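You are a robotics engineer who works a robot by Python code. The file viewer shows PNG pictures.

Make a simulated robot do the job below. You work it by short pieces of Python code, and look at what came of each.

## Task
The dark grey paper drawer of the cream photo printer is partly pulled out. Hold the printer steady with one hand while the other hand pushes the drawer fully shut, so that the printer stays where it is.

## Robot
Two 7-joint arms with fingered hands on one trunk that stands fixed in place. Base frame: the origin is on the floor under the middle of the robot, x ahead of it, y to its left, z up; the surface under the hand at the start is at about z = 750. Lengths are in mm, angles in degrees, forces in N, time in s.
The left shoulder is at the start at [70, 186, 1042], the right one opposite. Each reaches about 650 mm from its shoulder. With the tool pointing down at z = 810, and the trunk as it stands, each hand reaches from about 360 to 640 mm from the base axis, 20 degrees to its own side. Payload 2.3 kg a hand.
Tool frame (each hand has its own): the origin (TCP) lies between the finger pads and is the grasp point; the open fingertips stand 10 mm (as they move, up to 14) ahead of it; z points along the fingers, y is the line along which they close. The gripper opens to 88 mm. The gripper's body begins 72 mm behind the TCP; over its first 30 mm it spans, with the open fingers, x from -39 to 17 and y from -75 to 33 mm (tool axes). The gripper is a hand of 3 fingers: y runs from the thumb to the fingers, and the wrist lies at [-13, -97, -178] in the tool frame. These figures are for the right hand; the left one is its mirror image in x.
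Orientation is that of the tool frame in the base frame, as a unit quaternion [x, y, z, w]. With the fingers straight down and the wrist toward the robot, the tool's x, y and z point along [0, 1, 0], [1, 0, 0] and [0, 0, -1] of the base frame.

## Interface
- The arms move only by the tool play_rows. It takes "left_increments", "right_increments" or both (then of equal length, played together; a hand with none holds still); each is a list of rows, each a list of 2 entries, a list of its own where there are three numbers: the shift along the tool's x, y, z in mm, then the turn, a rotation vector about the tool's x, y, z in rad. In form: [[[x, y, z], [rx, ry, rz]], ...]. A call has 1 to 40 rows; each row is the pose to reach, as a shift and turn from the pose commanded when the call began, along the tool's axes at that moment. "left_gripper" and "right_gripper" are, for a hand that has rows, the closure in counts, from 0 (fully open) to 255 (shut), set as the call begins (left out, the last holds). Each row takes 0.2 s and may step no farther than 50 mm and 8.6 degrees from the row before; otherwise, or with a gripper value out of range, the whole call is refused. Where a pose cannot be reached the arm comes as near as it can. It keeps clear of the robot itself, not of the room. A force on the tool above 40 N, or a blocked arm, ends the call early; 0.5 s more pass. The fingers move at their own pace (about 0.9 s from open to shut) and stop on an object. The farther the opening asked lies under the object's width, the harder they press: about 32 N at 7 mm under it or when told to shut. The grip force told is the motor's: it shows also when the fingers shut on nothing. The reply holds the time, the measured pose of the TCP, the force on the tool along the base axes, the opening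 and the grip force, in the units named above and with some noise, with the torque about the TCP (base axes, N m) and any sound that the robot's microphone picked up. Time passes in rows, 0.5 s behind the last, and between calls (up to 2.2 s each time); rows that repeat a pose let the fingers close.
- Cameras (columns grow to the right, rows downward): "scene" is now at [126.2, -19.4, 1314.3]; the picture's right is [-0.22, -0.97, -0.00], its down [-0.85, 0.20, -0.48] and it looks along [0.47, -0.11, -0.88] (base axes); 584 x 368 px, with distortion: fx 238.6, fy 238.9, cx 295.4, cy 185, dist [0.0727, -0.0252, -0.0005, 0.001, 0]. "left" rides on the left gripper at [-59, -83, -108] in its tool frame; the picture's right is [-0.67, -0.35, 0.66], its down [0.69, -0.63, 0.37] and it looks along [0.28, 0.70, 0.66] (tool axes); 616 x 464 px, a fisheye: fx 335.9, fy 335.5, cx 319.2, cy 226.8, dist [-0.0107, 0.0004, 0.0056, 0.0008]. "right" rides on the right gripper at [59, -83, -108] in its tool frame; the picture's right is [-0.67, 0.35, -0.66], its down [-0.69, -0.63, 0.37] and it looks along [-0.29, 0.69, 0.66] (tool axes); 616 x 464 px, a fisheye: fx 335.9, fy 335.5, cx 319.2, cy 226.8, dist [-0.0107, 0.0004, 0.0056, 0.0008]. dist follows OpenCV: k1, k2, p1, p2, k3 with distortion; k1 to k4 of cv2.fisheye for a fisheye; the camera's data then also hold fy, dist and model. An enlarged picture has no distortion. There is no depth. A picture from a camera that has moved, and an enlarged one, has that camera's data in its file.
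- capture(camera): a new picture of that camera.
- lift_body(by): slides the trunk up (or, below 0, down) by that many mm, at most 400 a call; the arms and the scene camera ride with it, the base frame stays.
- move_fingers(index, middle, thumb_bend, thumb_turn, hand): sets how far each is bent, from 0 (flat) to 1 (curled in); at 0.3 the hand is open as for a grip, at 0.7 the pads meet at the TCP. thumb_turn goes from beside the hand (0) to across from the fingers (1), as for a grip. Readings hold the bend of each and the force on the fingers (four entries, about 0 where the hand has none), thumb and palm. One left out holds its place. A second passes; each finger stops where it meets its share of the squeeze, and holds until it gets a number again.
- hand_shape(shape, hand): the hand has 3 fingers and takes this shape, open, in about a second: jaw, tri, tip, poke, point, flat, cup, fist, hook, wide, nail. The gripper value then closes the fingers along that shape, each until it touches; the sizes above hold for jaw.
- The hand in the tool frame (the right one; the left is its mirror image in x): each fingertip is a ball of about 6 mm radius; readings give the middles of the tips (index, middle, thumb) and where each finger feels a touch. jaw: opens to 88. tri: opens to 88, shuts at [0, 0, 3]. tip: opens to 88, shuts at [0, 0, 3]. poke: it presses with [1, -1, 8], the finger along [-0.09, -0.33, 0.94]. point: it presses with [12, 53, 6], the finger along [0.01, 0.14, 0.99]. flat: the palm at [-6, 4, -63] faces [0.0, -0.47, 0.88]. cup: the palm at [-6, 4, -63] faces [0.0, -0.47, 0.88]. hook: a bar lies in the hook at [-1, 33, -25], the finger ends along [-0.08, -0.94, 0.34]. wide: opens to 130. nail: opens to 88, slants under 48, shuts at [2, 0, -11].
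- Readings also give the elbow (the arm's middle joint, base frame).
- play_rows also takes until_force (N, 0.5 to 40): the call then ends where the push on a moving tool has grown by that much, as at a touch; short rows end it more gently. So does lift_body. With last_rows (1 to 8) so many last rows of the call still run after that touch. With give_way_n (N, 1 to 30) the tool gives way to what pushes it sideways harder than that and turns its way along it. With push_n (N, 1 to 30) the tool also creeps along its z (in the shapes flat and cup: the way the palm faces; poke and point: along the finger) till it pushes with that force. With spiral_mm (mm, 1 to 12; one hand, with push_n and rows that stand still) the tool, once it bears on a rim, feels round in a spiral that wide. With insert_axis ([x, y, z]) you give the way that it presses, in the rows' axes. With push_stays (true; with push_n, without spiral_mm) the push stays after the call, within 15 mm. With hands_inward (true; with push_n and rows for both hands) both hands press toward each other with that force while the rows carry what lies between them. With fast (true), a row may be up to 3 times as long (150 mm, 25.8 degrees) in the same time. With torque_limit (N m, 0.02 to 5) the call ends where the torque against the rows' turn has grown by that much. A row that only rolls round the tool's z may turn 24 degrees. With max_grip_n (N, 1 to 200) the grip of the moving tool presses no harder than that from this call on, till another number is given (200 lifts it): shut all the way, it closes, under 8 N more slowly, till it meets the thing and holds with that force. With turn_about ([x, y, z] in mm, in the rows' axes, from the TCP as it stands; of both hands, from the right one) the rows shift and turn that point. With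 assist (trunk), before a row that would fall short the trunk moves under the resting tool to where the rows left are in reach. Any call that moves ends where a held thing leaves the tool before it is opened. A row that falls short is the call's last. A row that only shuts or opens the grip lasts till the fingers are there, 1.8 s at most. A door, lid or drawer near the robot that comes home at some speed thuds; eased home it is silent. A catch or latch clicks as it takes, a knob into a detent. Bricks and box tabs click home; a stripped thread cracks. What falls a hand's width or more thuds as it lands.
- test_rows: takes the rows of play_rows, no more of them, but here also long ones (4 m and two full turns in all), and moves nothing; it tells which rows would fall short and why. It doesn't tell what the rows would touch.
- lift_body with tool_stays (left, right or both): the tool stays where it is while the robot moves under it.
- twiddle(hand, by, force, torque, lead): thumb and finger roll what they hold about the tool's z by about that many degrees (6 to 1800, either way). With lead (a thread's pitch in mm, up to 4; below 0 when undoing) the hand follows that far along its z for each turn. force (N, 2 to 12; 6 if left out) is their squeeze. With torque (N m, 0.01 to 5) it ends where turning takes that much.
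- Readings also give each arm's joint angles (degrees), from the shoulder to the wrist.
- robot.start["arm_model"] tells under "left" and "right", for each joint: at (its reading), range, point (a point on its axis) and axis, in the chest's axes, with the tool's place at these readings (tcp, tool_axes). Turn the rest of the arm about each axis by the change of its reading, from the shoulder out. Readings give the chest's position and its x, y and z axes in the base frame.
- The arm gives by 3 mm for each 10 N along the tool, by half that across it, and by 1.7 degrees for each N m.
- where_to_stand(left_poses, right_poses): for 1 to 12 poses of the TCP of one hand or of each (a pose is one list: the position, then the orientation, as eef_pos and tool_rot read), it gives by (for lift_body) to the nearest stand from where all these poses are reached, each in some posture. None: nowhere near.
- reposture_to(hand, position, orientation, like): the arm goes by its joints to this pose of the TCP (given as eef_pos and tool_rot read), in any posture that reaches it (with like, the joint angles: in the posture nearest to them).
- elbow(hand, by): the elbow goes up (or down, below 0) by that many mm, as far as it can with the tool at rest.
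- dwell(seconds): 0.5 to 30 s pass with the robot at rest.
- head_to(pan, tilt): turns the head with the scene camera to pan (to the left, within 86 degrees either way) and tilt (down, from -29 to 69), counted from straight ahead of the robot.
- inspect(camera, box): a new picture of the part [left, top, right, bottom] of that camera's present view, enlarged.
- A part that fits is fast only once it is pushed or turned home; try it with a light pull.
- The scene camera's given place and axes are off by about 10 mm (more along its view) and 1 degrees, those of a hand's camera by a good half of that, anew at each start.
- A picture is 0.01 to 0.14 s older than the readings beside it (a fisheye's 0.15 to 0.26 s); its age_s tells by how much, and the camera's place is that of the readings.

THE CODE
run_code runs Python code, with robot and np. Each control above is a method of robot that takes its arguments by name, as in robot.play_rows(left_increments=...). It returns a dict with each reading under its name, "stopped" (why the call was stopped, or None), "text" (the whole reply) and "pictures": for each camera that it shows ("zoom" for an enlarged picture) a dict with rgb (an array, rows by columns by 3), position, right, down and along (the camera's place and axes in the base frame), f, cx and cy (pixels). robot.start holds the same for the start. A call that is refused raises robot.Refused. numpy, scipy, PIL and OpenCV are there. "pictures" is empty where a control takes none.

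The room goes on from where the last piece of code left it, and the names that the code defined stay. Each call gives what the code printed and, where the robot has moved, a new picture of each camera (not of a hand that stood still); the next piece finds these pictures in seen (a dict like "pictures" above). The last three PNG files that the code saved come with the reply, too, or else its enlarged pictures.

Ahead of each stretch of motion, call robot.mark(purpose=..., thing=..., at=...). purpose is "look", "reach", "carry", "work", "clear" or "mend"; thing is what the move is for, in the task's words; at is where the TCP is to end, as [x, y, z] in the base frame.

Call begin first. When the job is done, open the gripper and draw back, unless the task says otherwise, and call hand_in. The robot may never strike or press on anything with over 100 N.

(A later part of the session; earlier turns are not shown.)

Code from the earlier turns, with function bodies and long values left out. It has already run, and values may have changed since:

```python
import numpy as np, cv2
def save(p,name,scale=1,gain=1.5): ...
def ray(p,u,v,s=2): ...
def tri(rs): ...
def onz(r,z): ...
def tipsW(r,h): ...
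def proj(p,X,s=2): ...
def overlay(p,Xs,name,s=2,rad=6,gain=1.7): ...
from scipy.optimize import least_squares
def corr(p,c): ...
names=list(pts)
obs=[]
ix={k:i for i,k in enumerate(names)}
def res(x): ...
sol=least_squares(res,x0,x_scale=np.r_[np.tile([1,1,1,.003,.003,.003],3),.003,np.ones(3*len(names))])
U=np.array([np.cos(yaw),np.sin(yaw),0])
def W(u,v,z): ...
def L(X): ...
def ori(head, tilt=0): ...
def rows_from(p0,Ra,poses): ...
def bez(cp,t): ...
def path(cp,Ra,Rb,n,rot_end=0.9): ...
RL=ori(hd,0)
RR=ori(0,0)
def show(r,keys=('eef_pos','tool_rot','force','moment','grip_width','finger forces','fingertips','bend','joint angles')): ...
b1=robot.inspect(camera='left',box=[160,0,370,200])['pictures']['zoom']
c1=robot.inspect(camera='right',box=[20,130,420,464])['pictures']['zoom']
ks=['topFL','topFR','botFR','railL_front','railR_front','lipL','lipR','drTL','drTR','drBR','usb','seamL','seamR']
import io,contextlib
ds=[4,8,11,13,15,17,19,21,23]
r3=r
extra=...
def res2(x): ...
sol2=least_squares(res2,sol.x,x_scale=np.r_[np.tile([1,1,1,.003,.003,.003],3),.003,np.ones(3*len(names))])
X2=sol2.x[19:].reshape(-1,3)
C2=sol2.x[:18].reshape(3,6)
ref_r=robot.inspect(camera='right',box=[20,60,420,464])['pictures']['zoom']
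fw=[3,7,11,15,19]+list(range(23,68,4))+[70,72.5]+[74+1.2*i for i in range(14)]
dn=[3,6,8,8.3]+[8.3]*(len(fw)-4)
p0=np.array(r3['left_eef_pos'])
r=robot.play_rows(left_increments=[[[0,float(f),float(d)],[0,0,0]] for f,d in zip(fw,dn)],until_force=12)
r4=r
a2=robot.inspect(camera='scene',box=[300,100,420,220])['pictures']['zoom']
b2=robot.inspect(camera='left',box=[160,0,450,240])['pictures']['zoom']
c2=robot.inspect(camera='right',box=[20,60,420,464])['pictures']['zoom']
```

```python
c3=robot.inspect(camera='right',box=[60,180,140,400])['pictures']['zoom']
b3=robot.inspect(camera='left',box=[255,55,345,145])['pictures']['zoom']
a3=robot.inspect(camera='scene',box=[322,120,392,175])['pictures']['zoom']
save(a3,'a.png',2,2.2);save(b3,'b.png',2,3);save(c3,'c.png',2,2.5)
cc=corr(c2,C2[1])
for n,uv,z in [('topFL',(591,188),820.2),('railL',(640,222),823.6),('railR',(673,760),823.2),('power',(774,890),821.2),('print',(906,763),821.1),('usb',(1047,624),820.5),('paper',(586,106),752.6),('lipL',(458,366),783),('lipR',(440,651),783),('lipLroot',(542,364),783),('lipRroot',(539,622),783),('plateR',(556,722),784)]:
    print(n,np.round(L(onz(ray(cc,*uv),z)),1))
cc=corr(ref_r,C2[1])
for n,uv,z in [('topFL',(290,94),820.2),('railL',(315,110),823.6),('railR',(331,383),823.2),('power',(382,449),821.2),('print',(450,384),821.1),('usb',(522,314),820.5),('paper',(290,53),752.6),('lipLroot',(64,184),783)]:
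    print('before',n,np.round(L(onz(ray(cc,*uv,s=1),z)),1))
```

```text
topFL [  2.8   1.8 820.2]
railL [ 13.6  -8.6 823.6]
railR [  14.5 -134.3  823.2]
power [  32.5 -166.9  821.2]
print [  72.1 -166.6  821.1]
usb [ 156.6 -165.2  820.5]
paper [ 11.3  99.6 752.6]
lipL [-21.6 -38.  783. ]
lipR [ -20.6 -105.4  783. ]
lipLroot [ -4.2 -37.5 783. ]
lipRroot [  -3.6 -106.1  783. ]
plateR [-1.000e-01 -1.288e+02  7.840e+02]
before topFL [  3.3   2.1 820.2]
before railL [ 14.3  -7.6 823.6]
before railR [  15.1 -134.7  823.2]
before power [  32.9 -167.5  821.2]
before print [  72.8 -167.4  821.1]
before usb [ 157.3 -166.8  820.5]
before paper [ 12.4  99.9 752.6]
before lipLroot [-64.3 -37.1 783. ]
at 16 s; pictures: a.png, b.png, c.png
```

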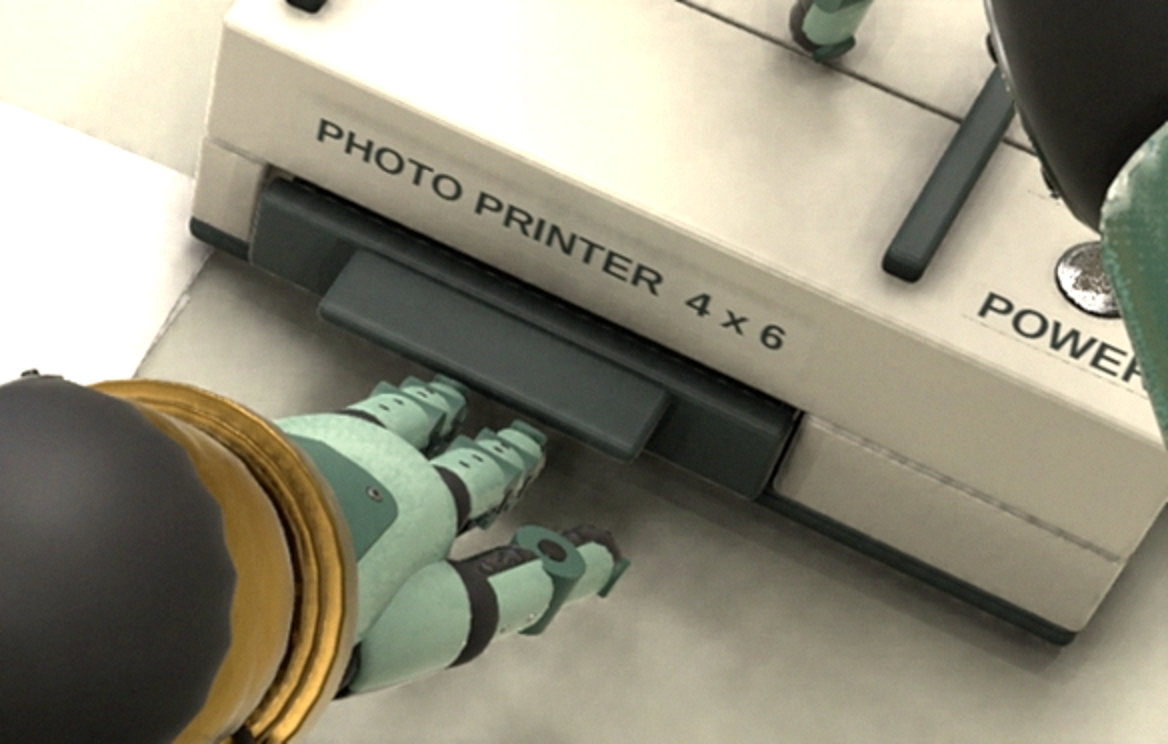

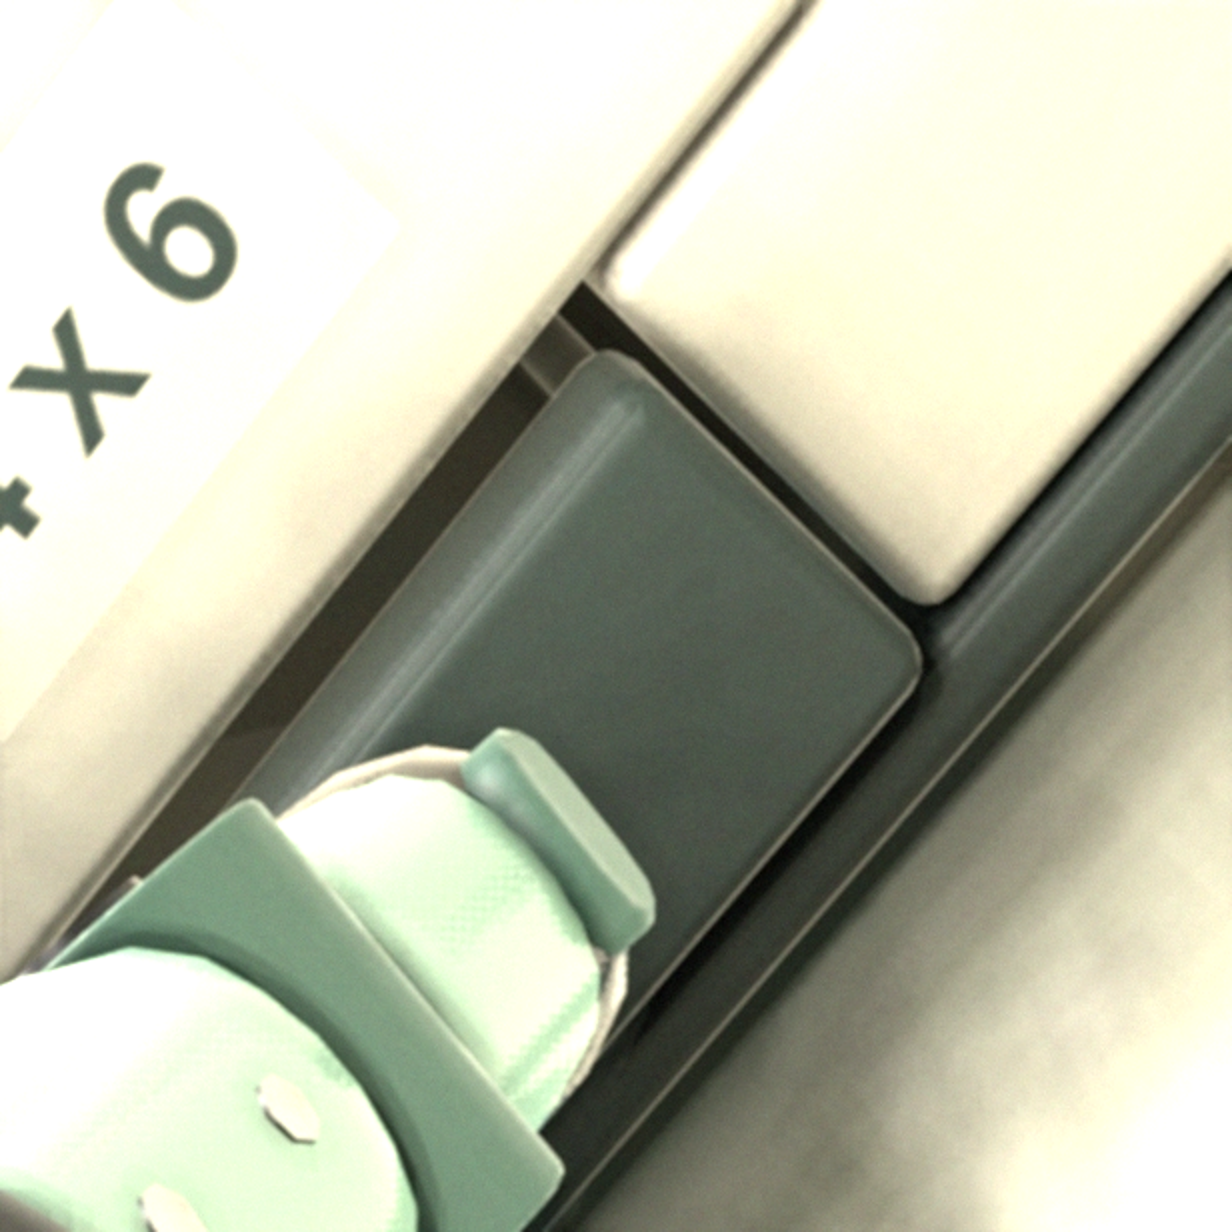

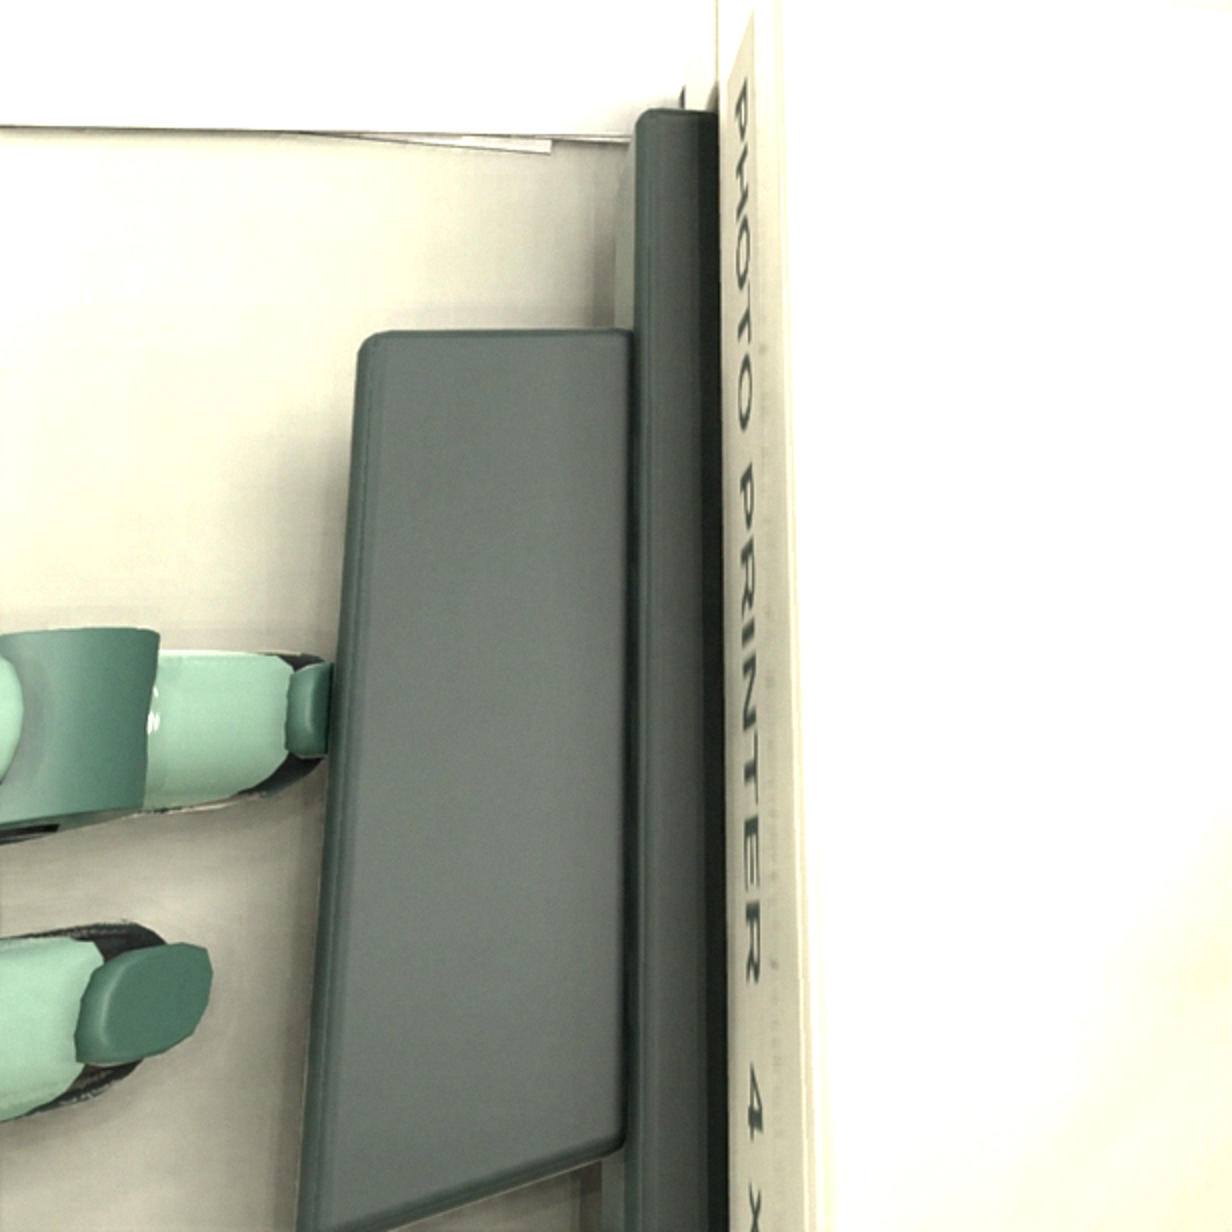

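```python
p0=np.array(r4['left_eef_pos'])
robot.mark(purpose='work',thing='paper drawer: press it fully home',at=[float(a) for a in p0+U*2])
r=robot.play_rows(left_increments=[[[0,1.0*i,-0.15*i],[0,0,0]] for i in range(1,10)],until_force=6)
print(r['text']);show(r,())
r5=r
c4=robot.inspect(camera='right',box=[60,180,140,400])['pictures']['zoom']
b4=robot.inspect(camera='left',box=[255,55,345,145])['pictures']['zoom']
c5=robot.inspect(camera='right',box=[20,60,420,464])['pictures']['zoom']
save(c5,'a.png',2,1.5);save(b4,'b.png',2,3);save(c4,'c.png',2,2.5)
```

```text
time: 17.9
left_eef_pos: [403.5, -177.7, 759.9]
left_tool_rot: [0.923, 0.385, -0.004, -0.009]
left_force: [-8.4, 7.8, -4.0]
left_moment: [0.07, 0.15, 0.14]
left_grip_width: 0.0
left_grasp_force: 0.1
left_shape: flat
left_bend: [0.01, 0.0, 0.7, 0.0]
left_finger forces: [0.0, 11.2, 0.1, 0.0, 0.1, 0.0]
left_fingertips: [[-9.4, 78.1, -18.3], [9.1, 88.6, -14.5], [-34.1, 49.0, -40.4]]
left_touch: [-, [5.4, 89.9, -20.2], -]
left_joint angles: [86.4, -22.8, 63.1, 53.6, 75.4, 39.1, -132.9]
left_elbow: [270.4, 77.9, 1013.1]
right_eef_pos: [542.8, -311.7, 829.7]
right_tool_rot: [0.706, 0.709, 0.002, 0.003]
right_force: [1.3, -2.2, 21.5]
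right_still pressing with: 20
right_moment: [-0.05, 0.18, 0.11]
right_grip_width: 61.0
right_grasp_force: 0.0
right_shape: jaw
right_bend: [0.43, 0.44, 0.41, 0.98]
right_finger forces: [0.0, 9.3, 0.0, 0.1, 12.7, 0.0]
right_fingertips: [[4.5, 36.1, 2.4], [-9.6, 35.3, 3.1], [2.7, -38.5, 2.5]]
right_touch: [-, [-7.5, 34.4, 10.2], [4.1, -41.9, 9.3]]
right_joint angles: [107.2, 1.4, -42.9, 60.0, -93.9, 40.4, 111.3]
right_elbow: [292.8, -205.6, 1090.6]
left joints allow a turn about the tool's z of: [10.0, -10.0]
trunk travel left (down, up): [-595.0, 245.0]
chest position: [-0.6, 2.7, 1037.1]
chest axes: [[1.0, 0.0, 0.0011], [0.0, 1.0, -0.0031], [-0.0011, 0.0031, 1.0]]
head pan, tilt: [-12.9, 61.0]
stopped in row 6 (left hand): the force on the tool changed by as much as was asked; the commanded pose now lies on the row's line, as far along as the tool got
t 17.9 stopped stopped in row 6 (left hand): the force on the tool changed by as much as was asked; the commanded pose now lies on the row's line, as far along as the tool got
  left tips(u,v,z) [[-35.5, -87.0, 776.7], [-25.3, -68.4, 772.6], [-63.9, -112.0, 799.3]]
  right tips(u,v,z) [[101.3, -44.8, 827.5], [110.8, -55.2, 826.9], [50.3, -99.3, 826.9]]
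at 18 s; pictures: scene, left, a.png, b.png, c.png
```

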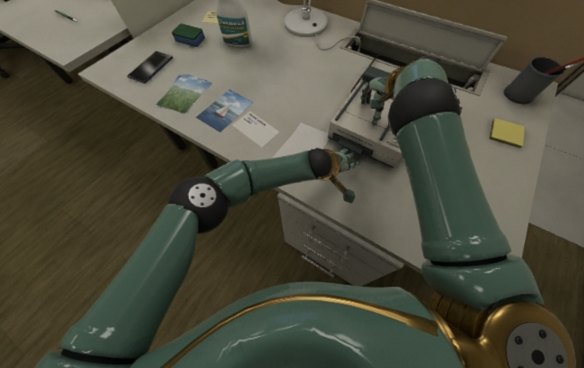

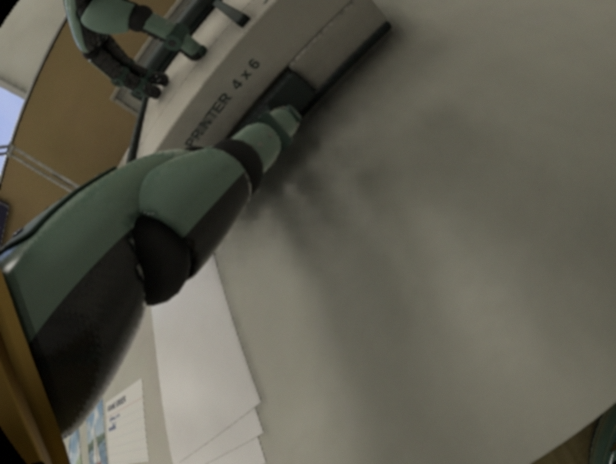

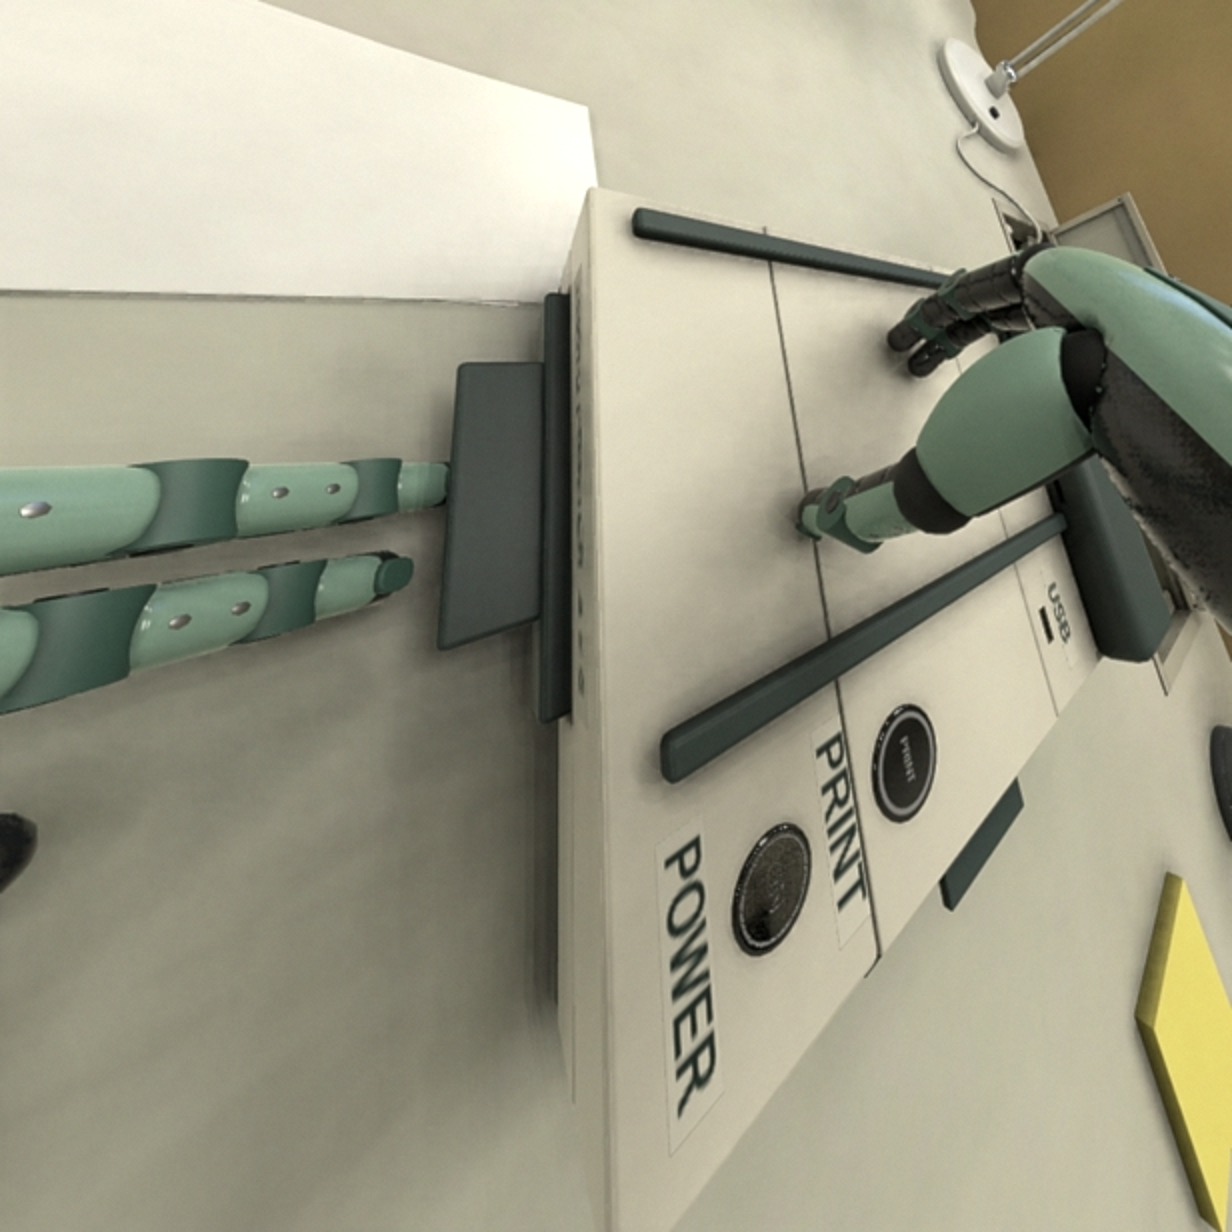

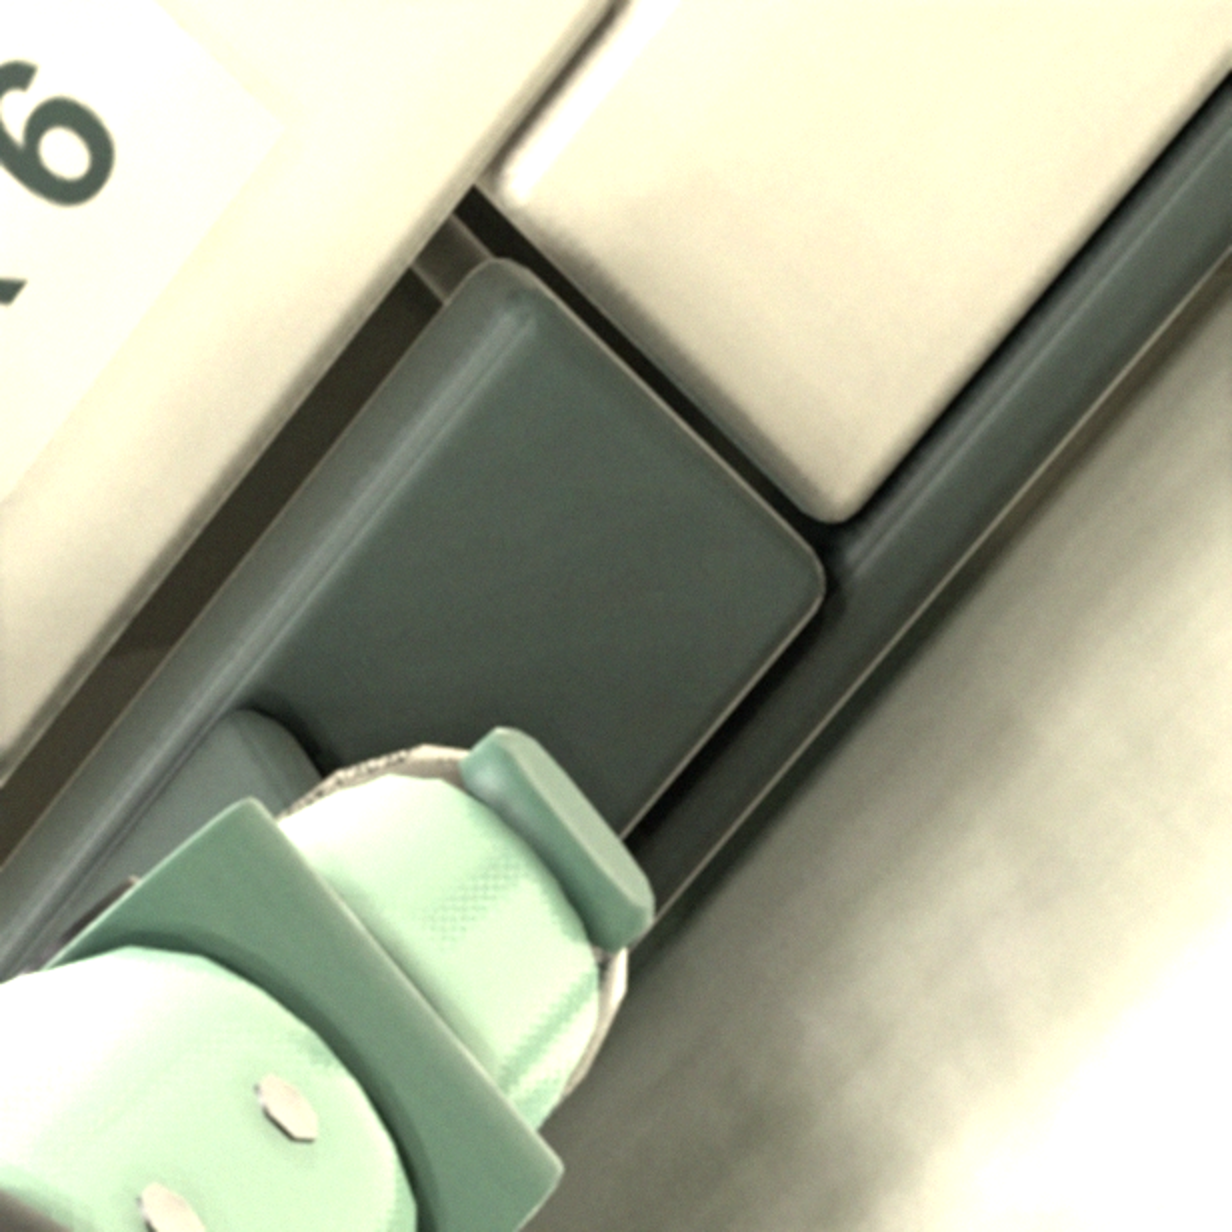

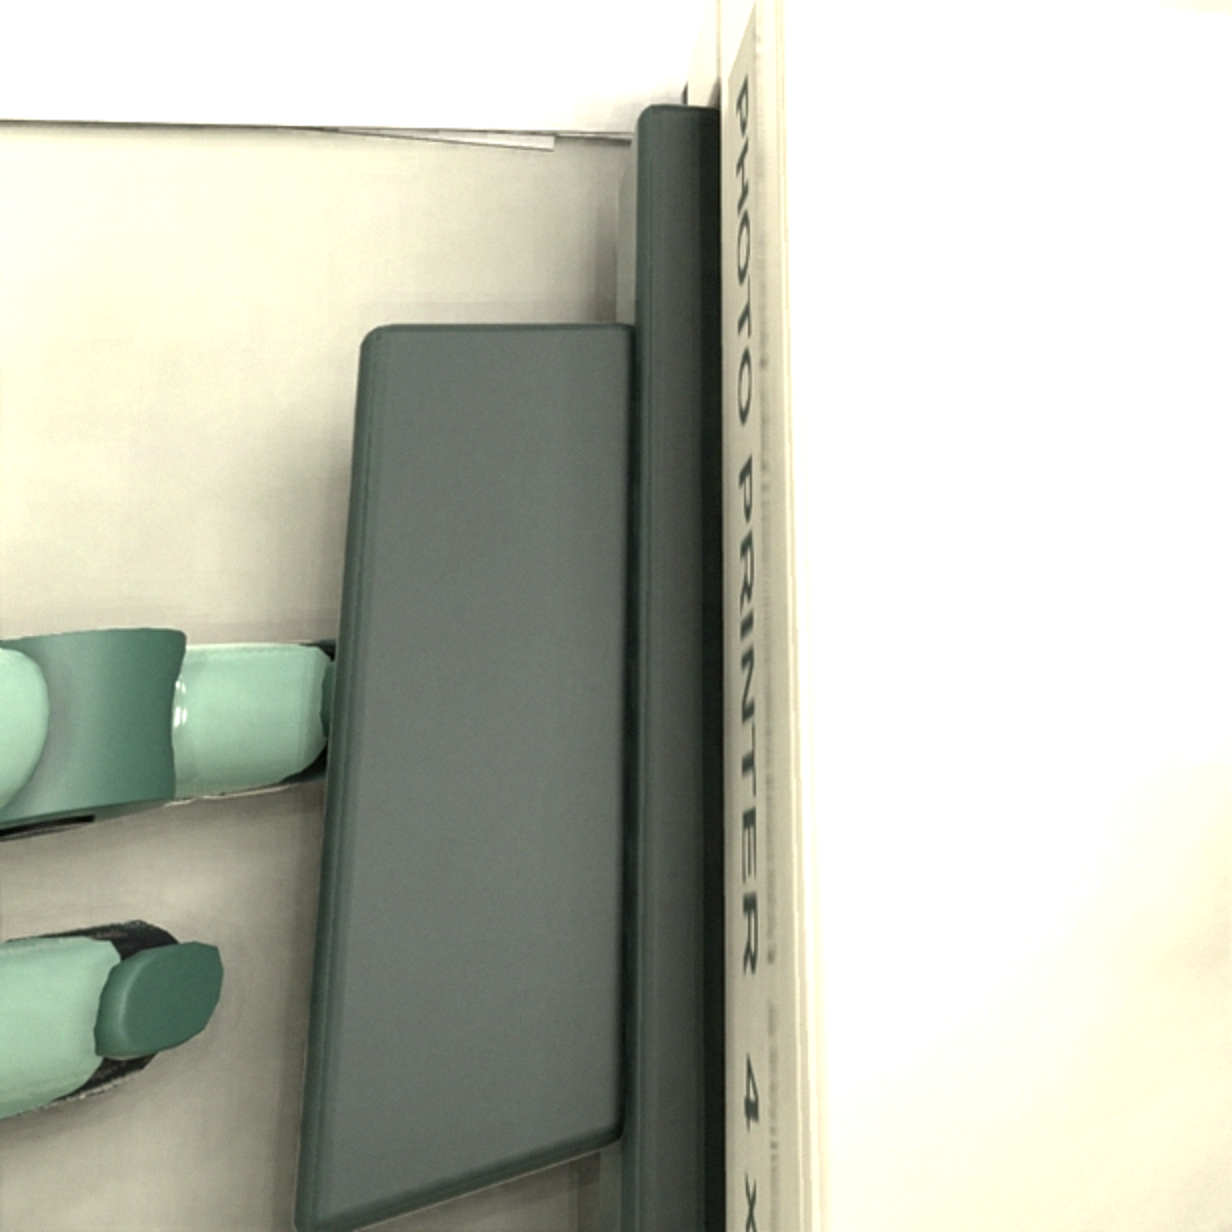

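```python
pl=np.array(r5['left_eef_pos']);pr=np.array(r5['right_eef_pos'])
endL=pl-U*95+[0,0,90]
robot.mark(purpose='clear',thing='paper drawer and photo printer',at=[float(a) for a in endL])
lp=path([pl,pl-U*45,pl-U*75+[0,0,25],endL],RL,RL,10)
up=[0,0,0,0,3,9,18,28,36,40]
r=robot.play_rows(left_increments=rows_from(pl,RL,lp),right_increments=[[[0,0,-float(d)],[0,0,0]] for d in up])
show(r,('eef_pos','force','finger forces'))
if not r['stopped'] and r['right_eef_pos'][2]>850:
    pr=np.array(r['right_eef_pos']);endR=np.array([400,-365,930.])
    robot.mark(purpose='clear',thing='photo printer',at=[float(a) for a in endR])
    rp=path([pr,pr+[-15,-5,50],endR],RR,RR,9)
    r=robot.play_rows(right_increments=rows_from(pr,RR,rp),right_gripper=0)
    print(r['text'])
r6=r
e1=robot.inspect(camera='scene',box=[315,60,440,185])['pictures']['zoom']
e2=robot.inspect(camera='scene',box=[322,120,392,175])['pictures']['zoom']
save(e1,'a.png',2,1.5);save(e2,'b.png',2,2)
```

```text
t 20.4 stopped None
  left eef_pos [340.0, -116.1, 851.5]
  left force [0.0, -0.4, -0.3]
  left finger forces [0.0, 0.0, 0.0, 0.0, 0.0, 0.1]
  left tips(u,v,z) [[-125.1, -89.2, 867.9], [-113.4, -69.9, 867.8], [-152.7, -113.9, 891.3]]
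  right eef_pos [544.6, -314.3, 858.1]
  right force [0.0, -0.6, 0.3]
  right finger forces [0.0, 0.0, 0.1, 0.1, 0.1, 0.0]
  right tips(u,v,z) [[104.5, -45.4, 855.6], [114.9, -56.1, 855.0], [56.2, -100.9, 857.4]]
time: 23.3
left_eef_pos: [339.7, -116.1, 851.6]
left_tool_rot: [0.923, 0.385, -0.002, -0.005]
left_force: [-0.5, 0.5, -0.7]
left_moment: [0.01, 0.0, 0.01]
left_grip_width: 0.0
left_grasp_force: 0.2
left_shape: flat
left_bend: [0.02, 0.0, 0.7, 0.0]
left_finger forces: [0.0, 0.1, 0.1, 0.0, 0.0, 0.0]
left_fingertips: [[-9.2, 78.0, -16.8], [8.9, 87.5, -14.3], [-34.1, 49.0, -40.4]]
left_joint angles: [111.9, -1.6, 69.7, 105.0, 68.0, 49.3, -104.0]
left_elbow: [286.3, 157.3, 1119.6]
right_eef_pos: [402.2, -365.9, 931.6]
right_tool_rot: [0.707, 0.707, 0.0, -0.003]
right_force: [-1.2, -0.2, -0.3]
right_moment: [0.01, 0.02, 0.0]
right_grip_width: 87.3
right_grasp_force: 0.1
right_shape: jaw
right_bend: [0.3, 0.3, 0.33, 0.98]
right_finger forces: [0.1, 0.1, 0.1, 0.0, 0.1, 0.0]
right_fingertips: [[5.3, 49.3, 2.0], [-9.4, 49.3, 2.9], [0.1, -50.1, 1.2]]
right_joint angles: [141.5, -0.4, -54.9, 104.0, -97.7, 53.3, 83.5]
right_elbow: [224.3, -204.6, 1206.4]
right joints allow a turn about the tool's z of: [40.0, -80.0]
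trunk travel left (down, up): [-595.0, 245.0]
chest position: [4.5, -2.9, 1037.1]
chest axes: [[1.0, 0.0, -0.0047], [0.0, 1.0, 0.0023], [0.0047, -0.0023, 1.0]]
head pan, tilt: [-12.9, 61.0]
at 23 s; pictures: scene, right, left, a.png, b.png
```

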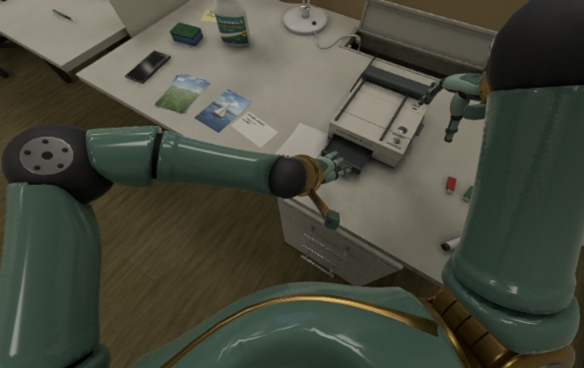

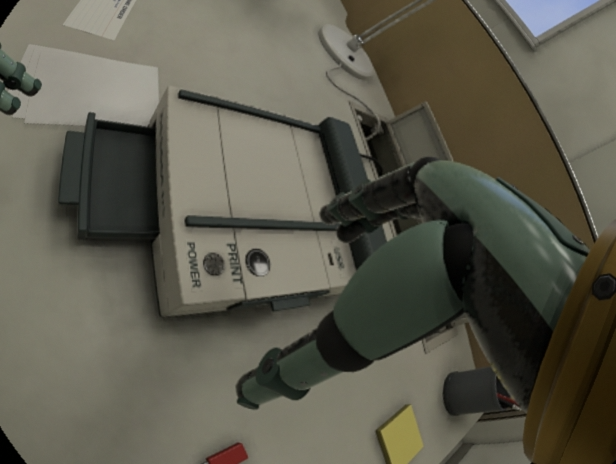

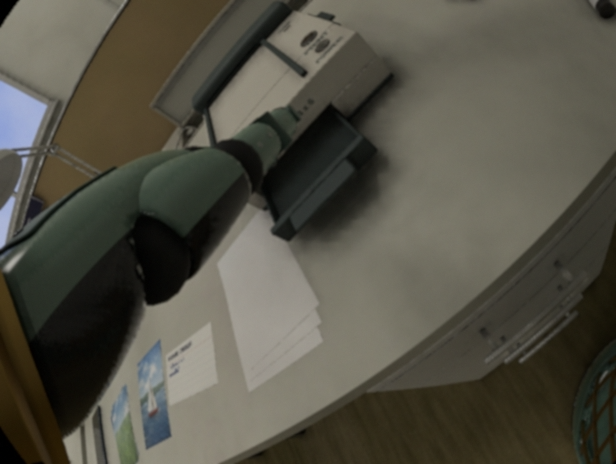

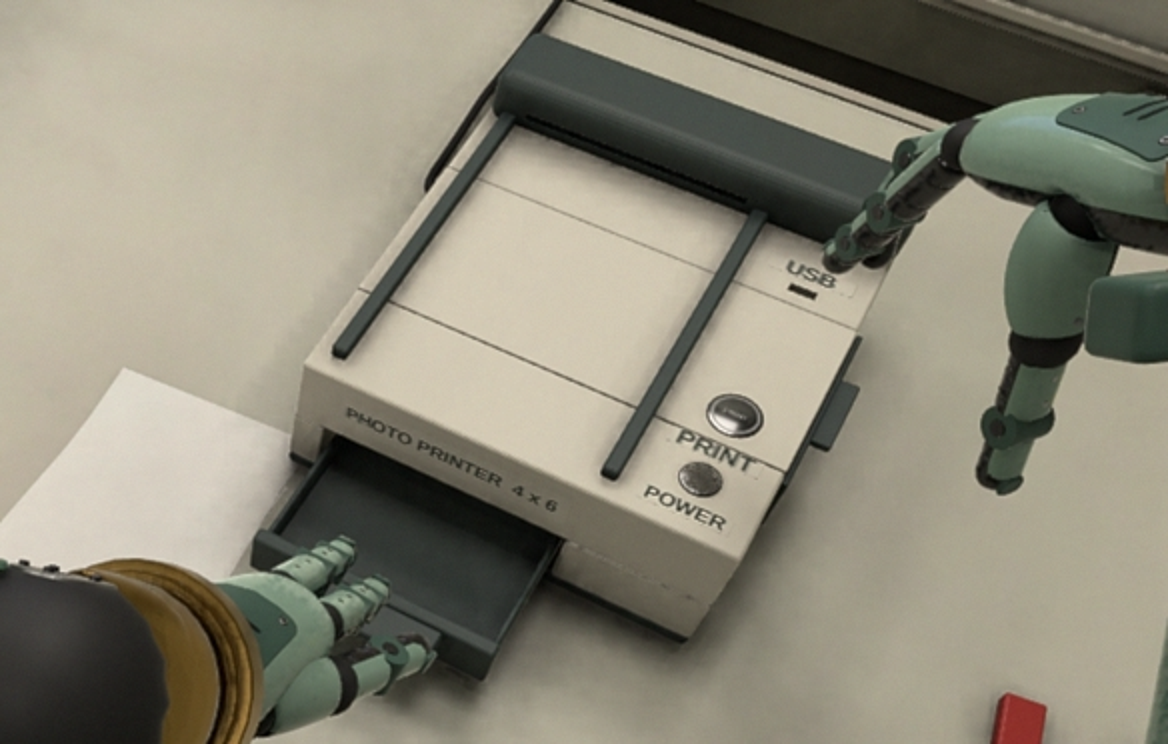

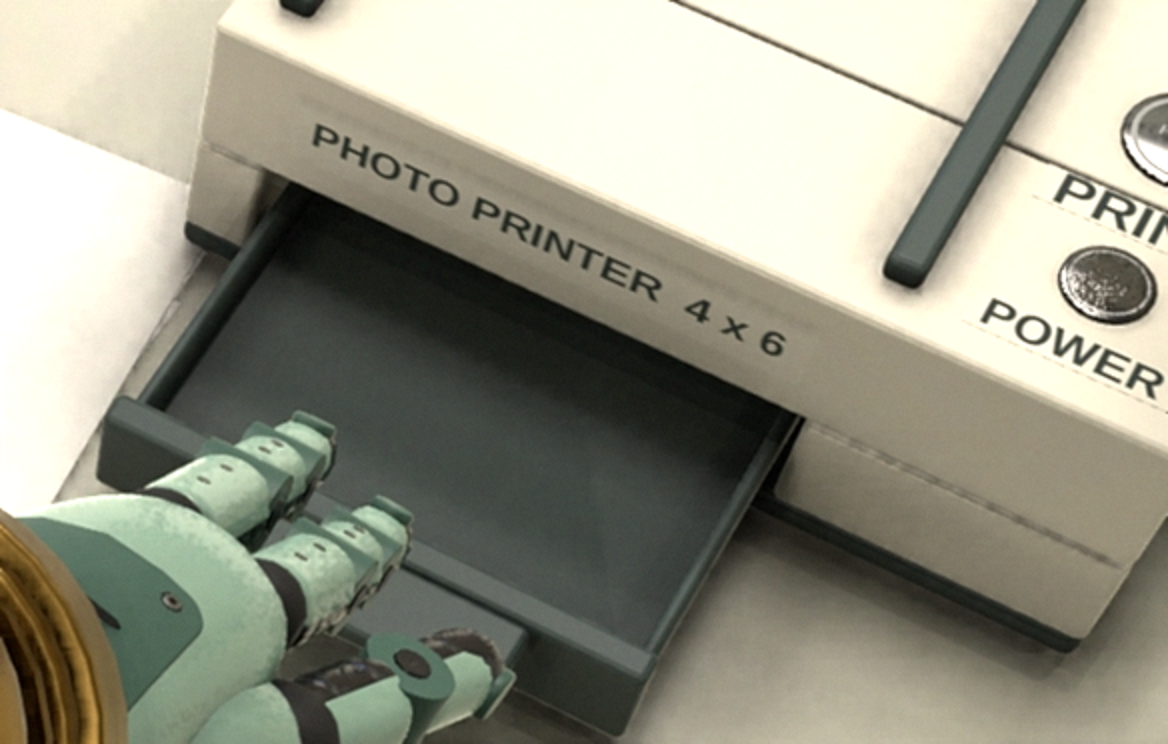

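```python
g1=robot.inspect(camera='right',box=[40,60,380,330])['pictures']['zoom']
g2=robot.inspect(camera='left',box=[220,0,420,250])['pictures']['zoom']
g3=robot.inspect(camera='right',box=[50,95,190,255])['pictures']['zoom']
pp=[X2[ix[k]] for k in ks+['lipL_root','lipR_root','power','print','paper']]
with contextlib.redirect_stdout(io.StringIO()):
    overlay(corr(g1,C2[1]),pp,'a.png',rad=1.5);overlay(corr(g2,C2[2]),pp,'b.png',rad=1.5,gain=2.2)
save(g3,'c.png',2,2.5)
```

```text
at 23 s; pictures: a.png, b.png, c.png
```

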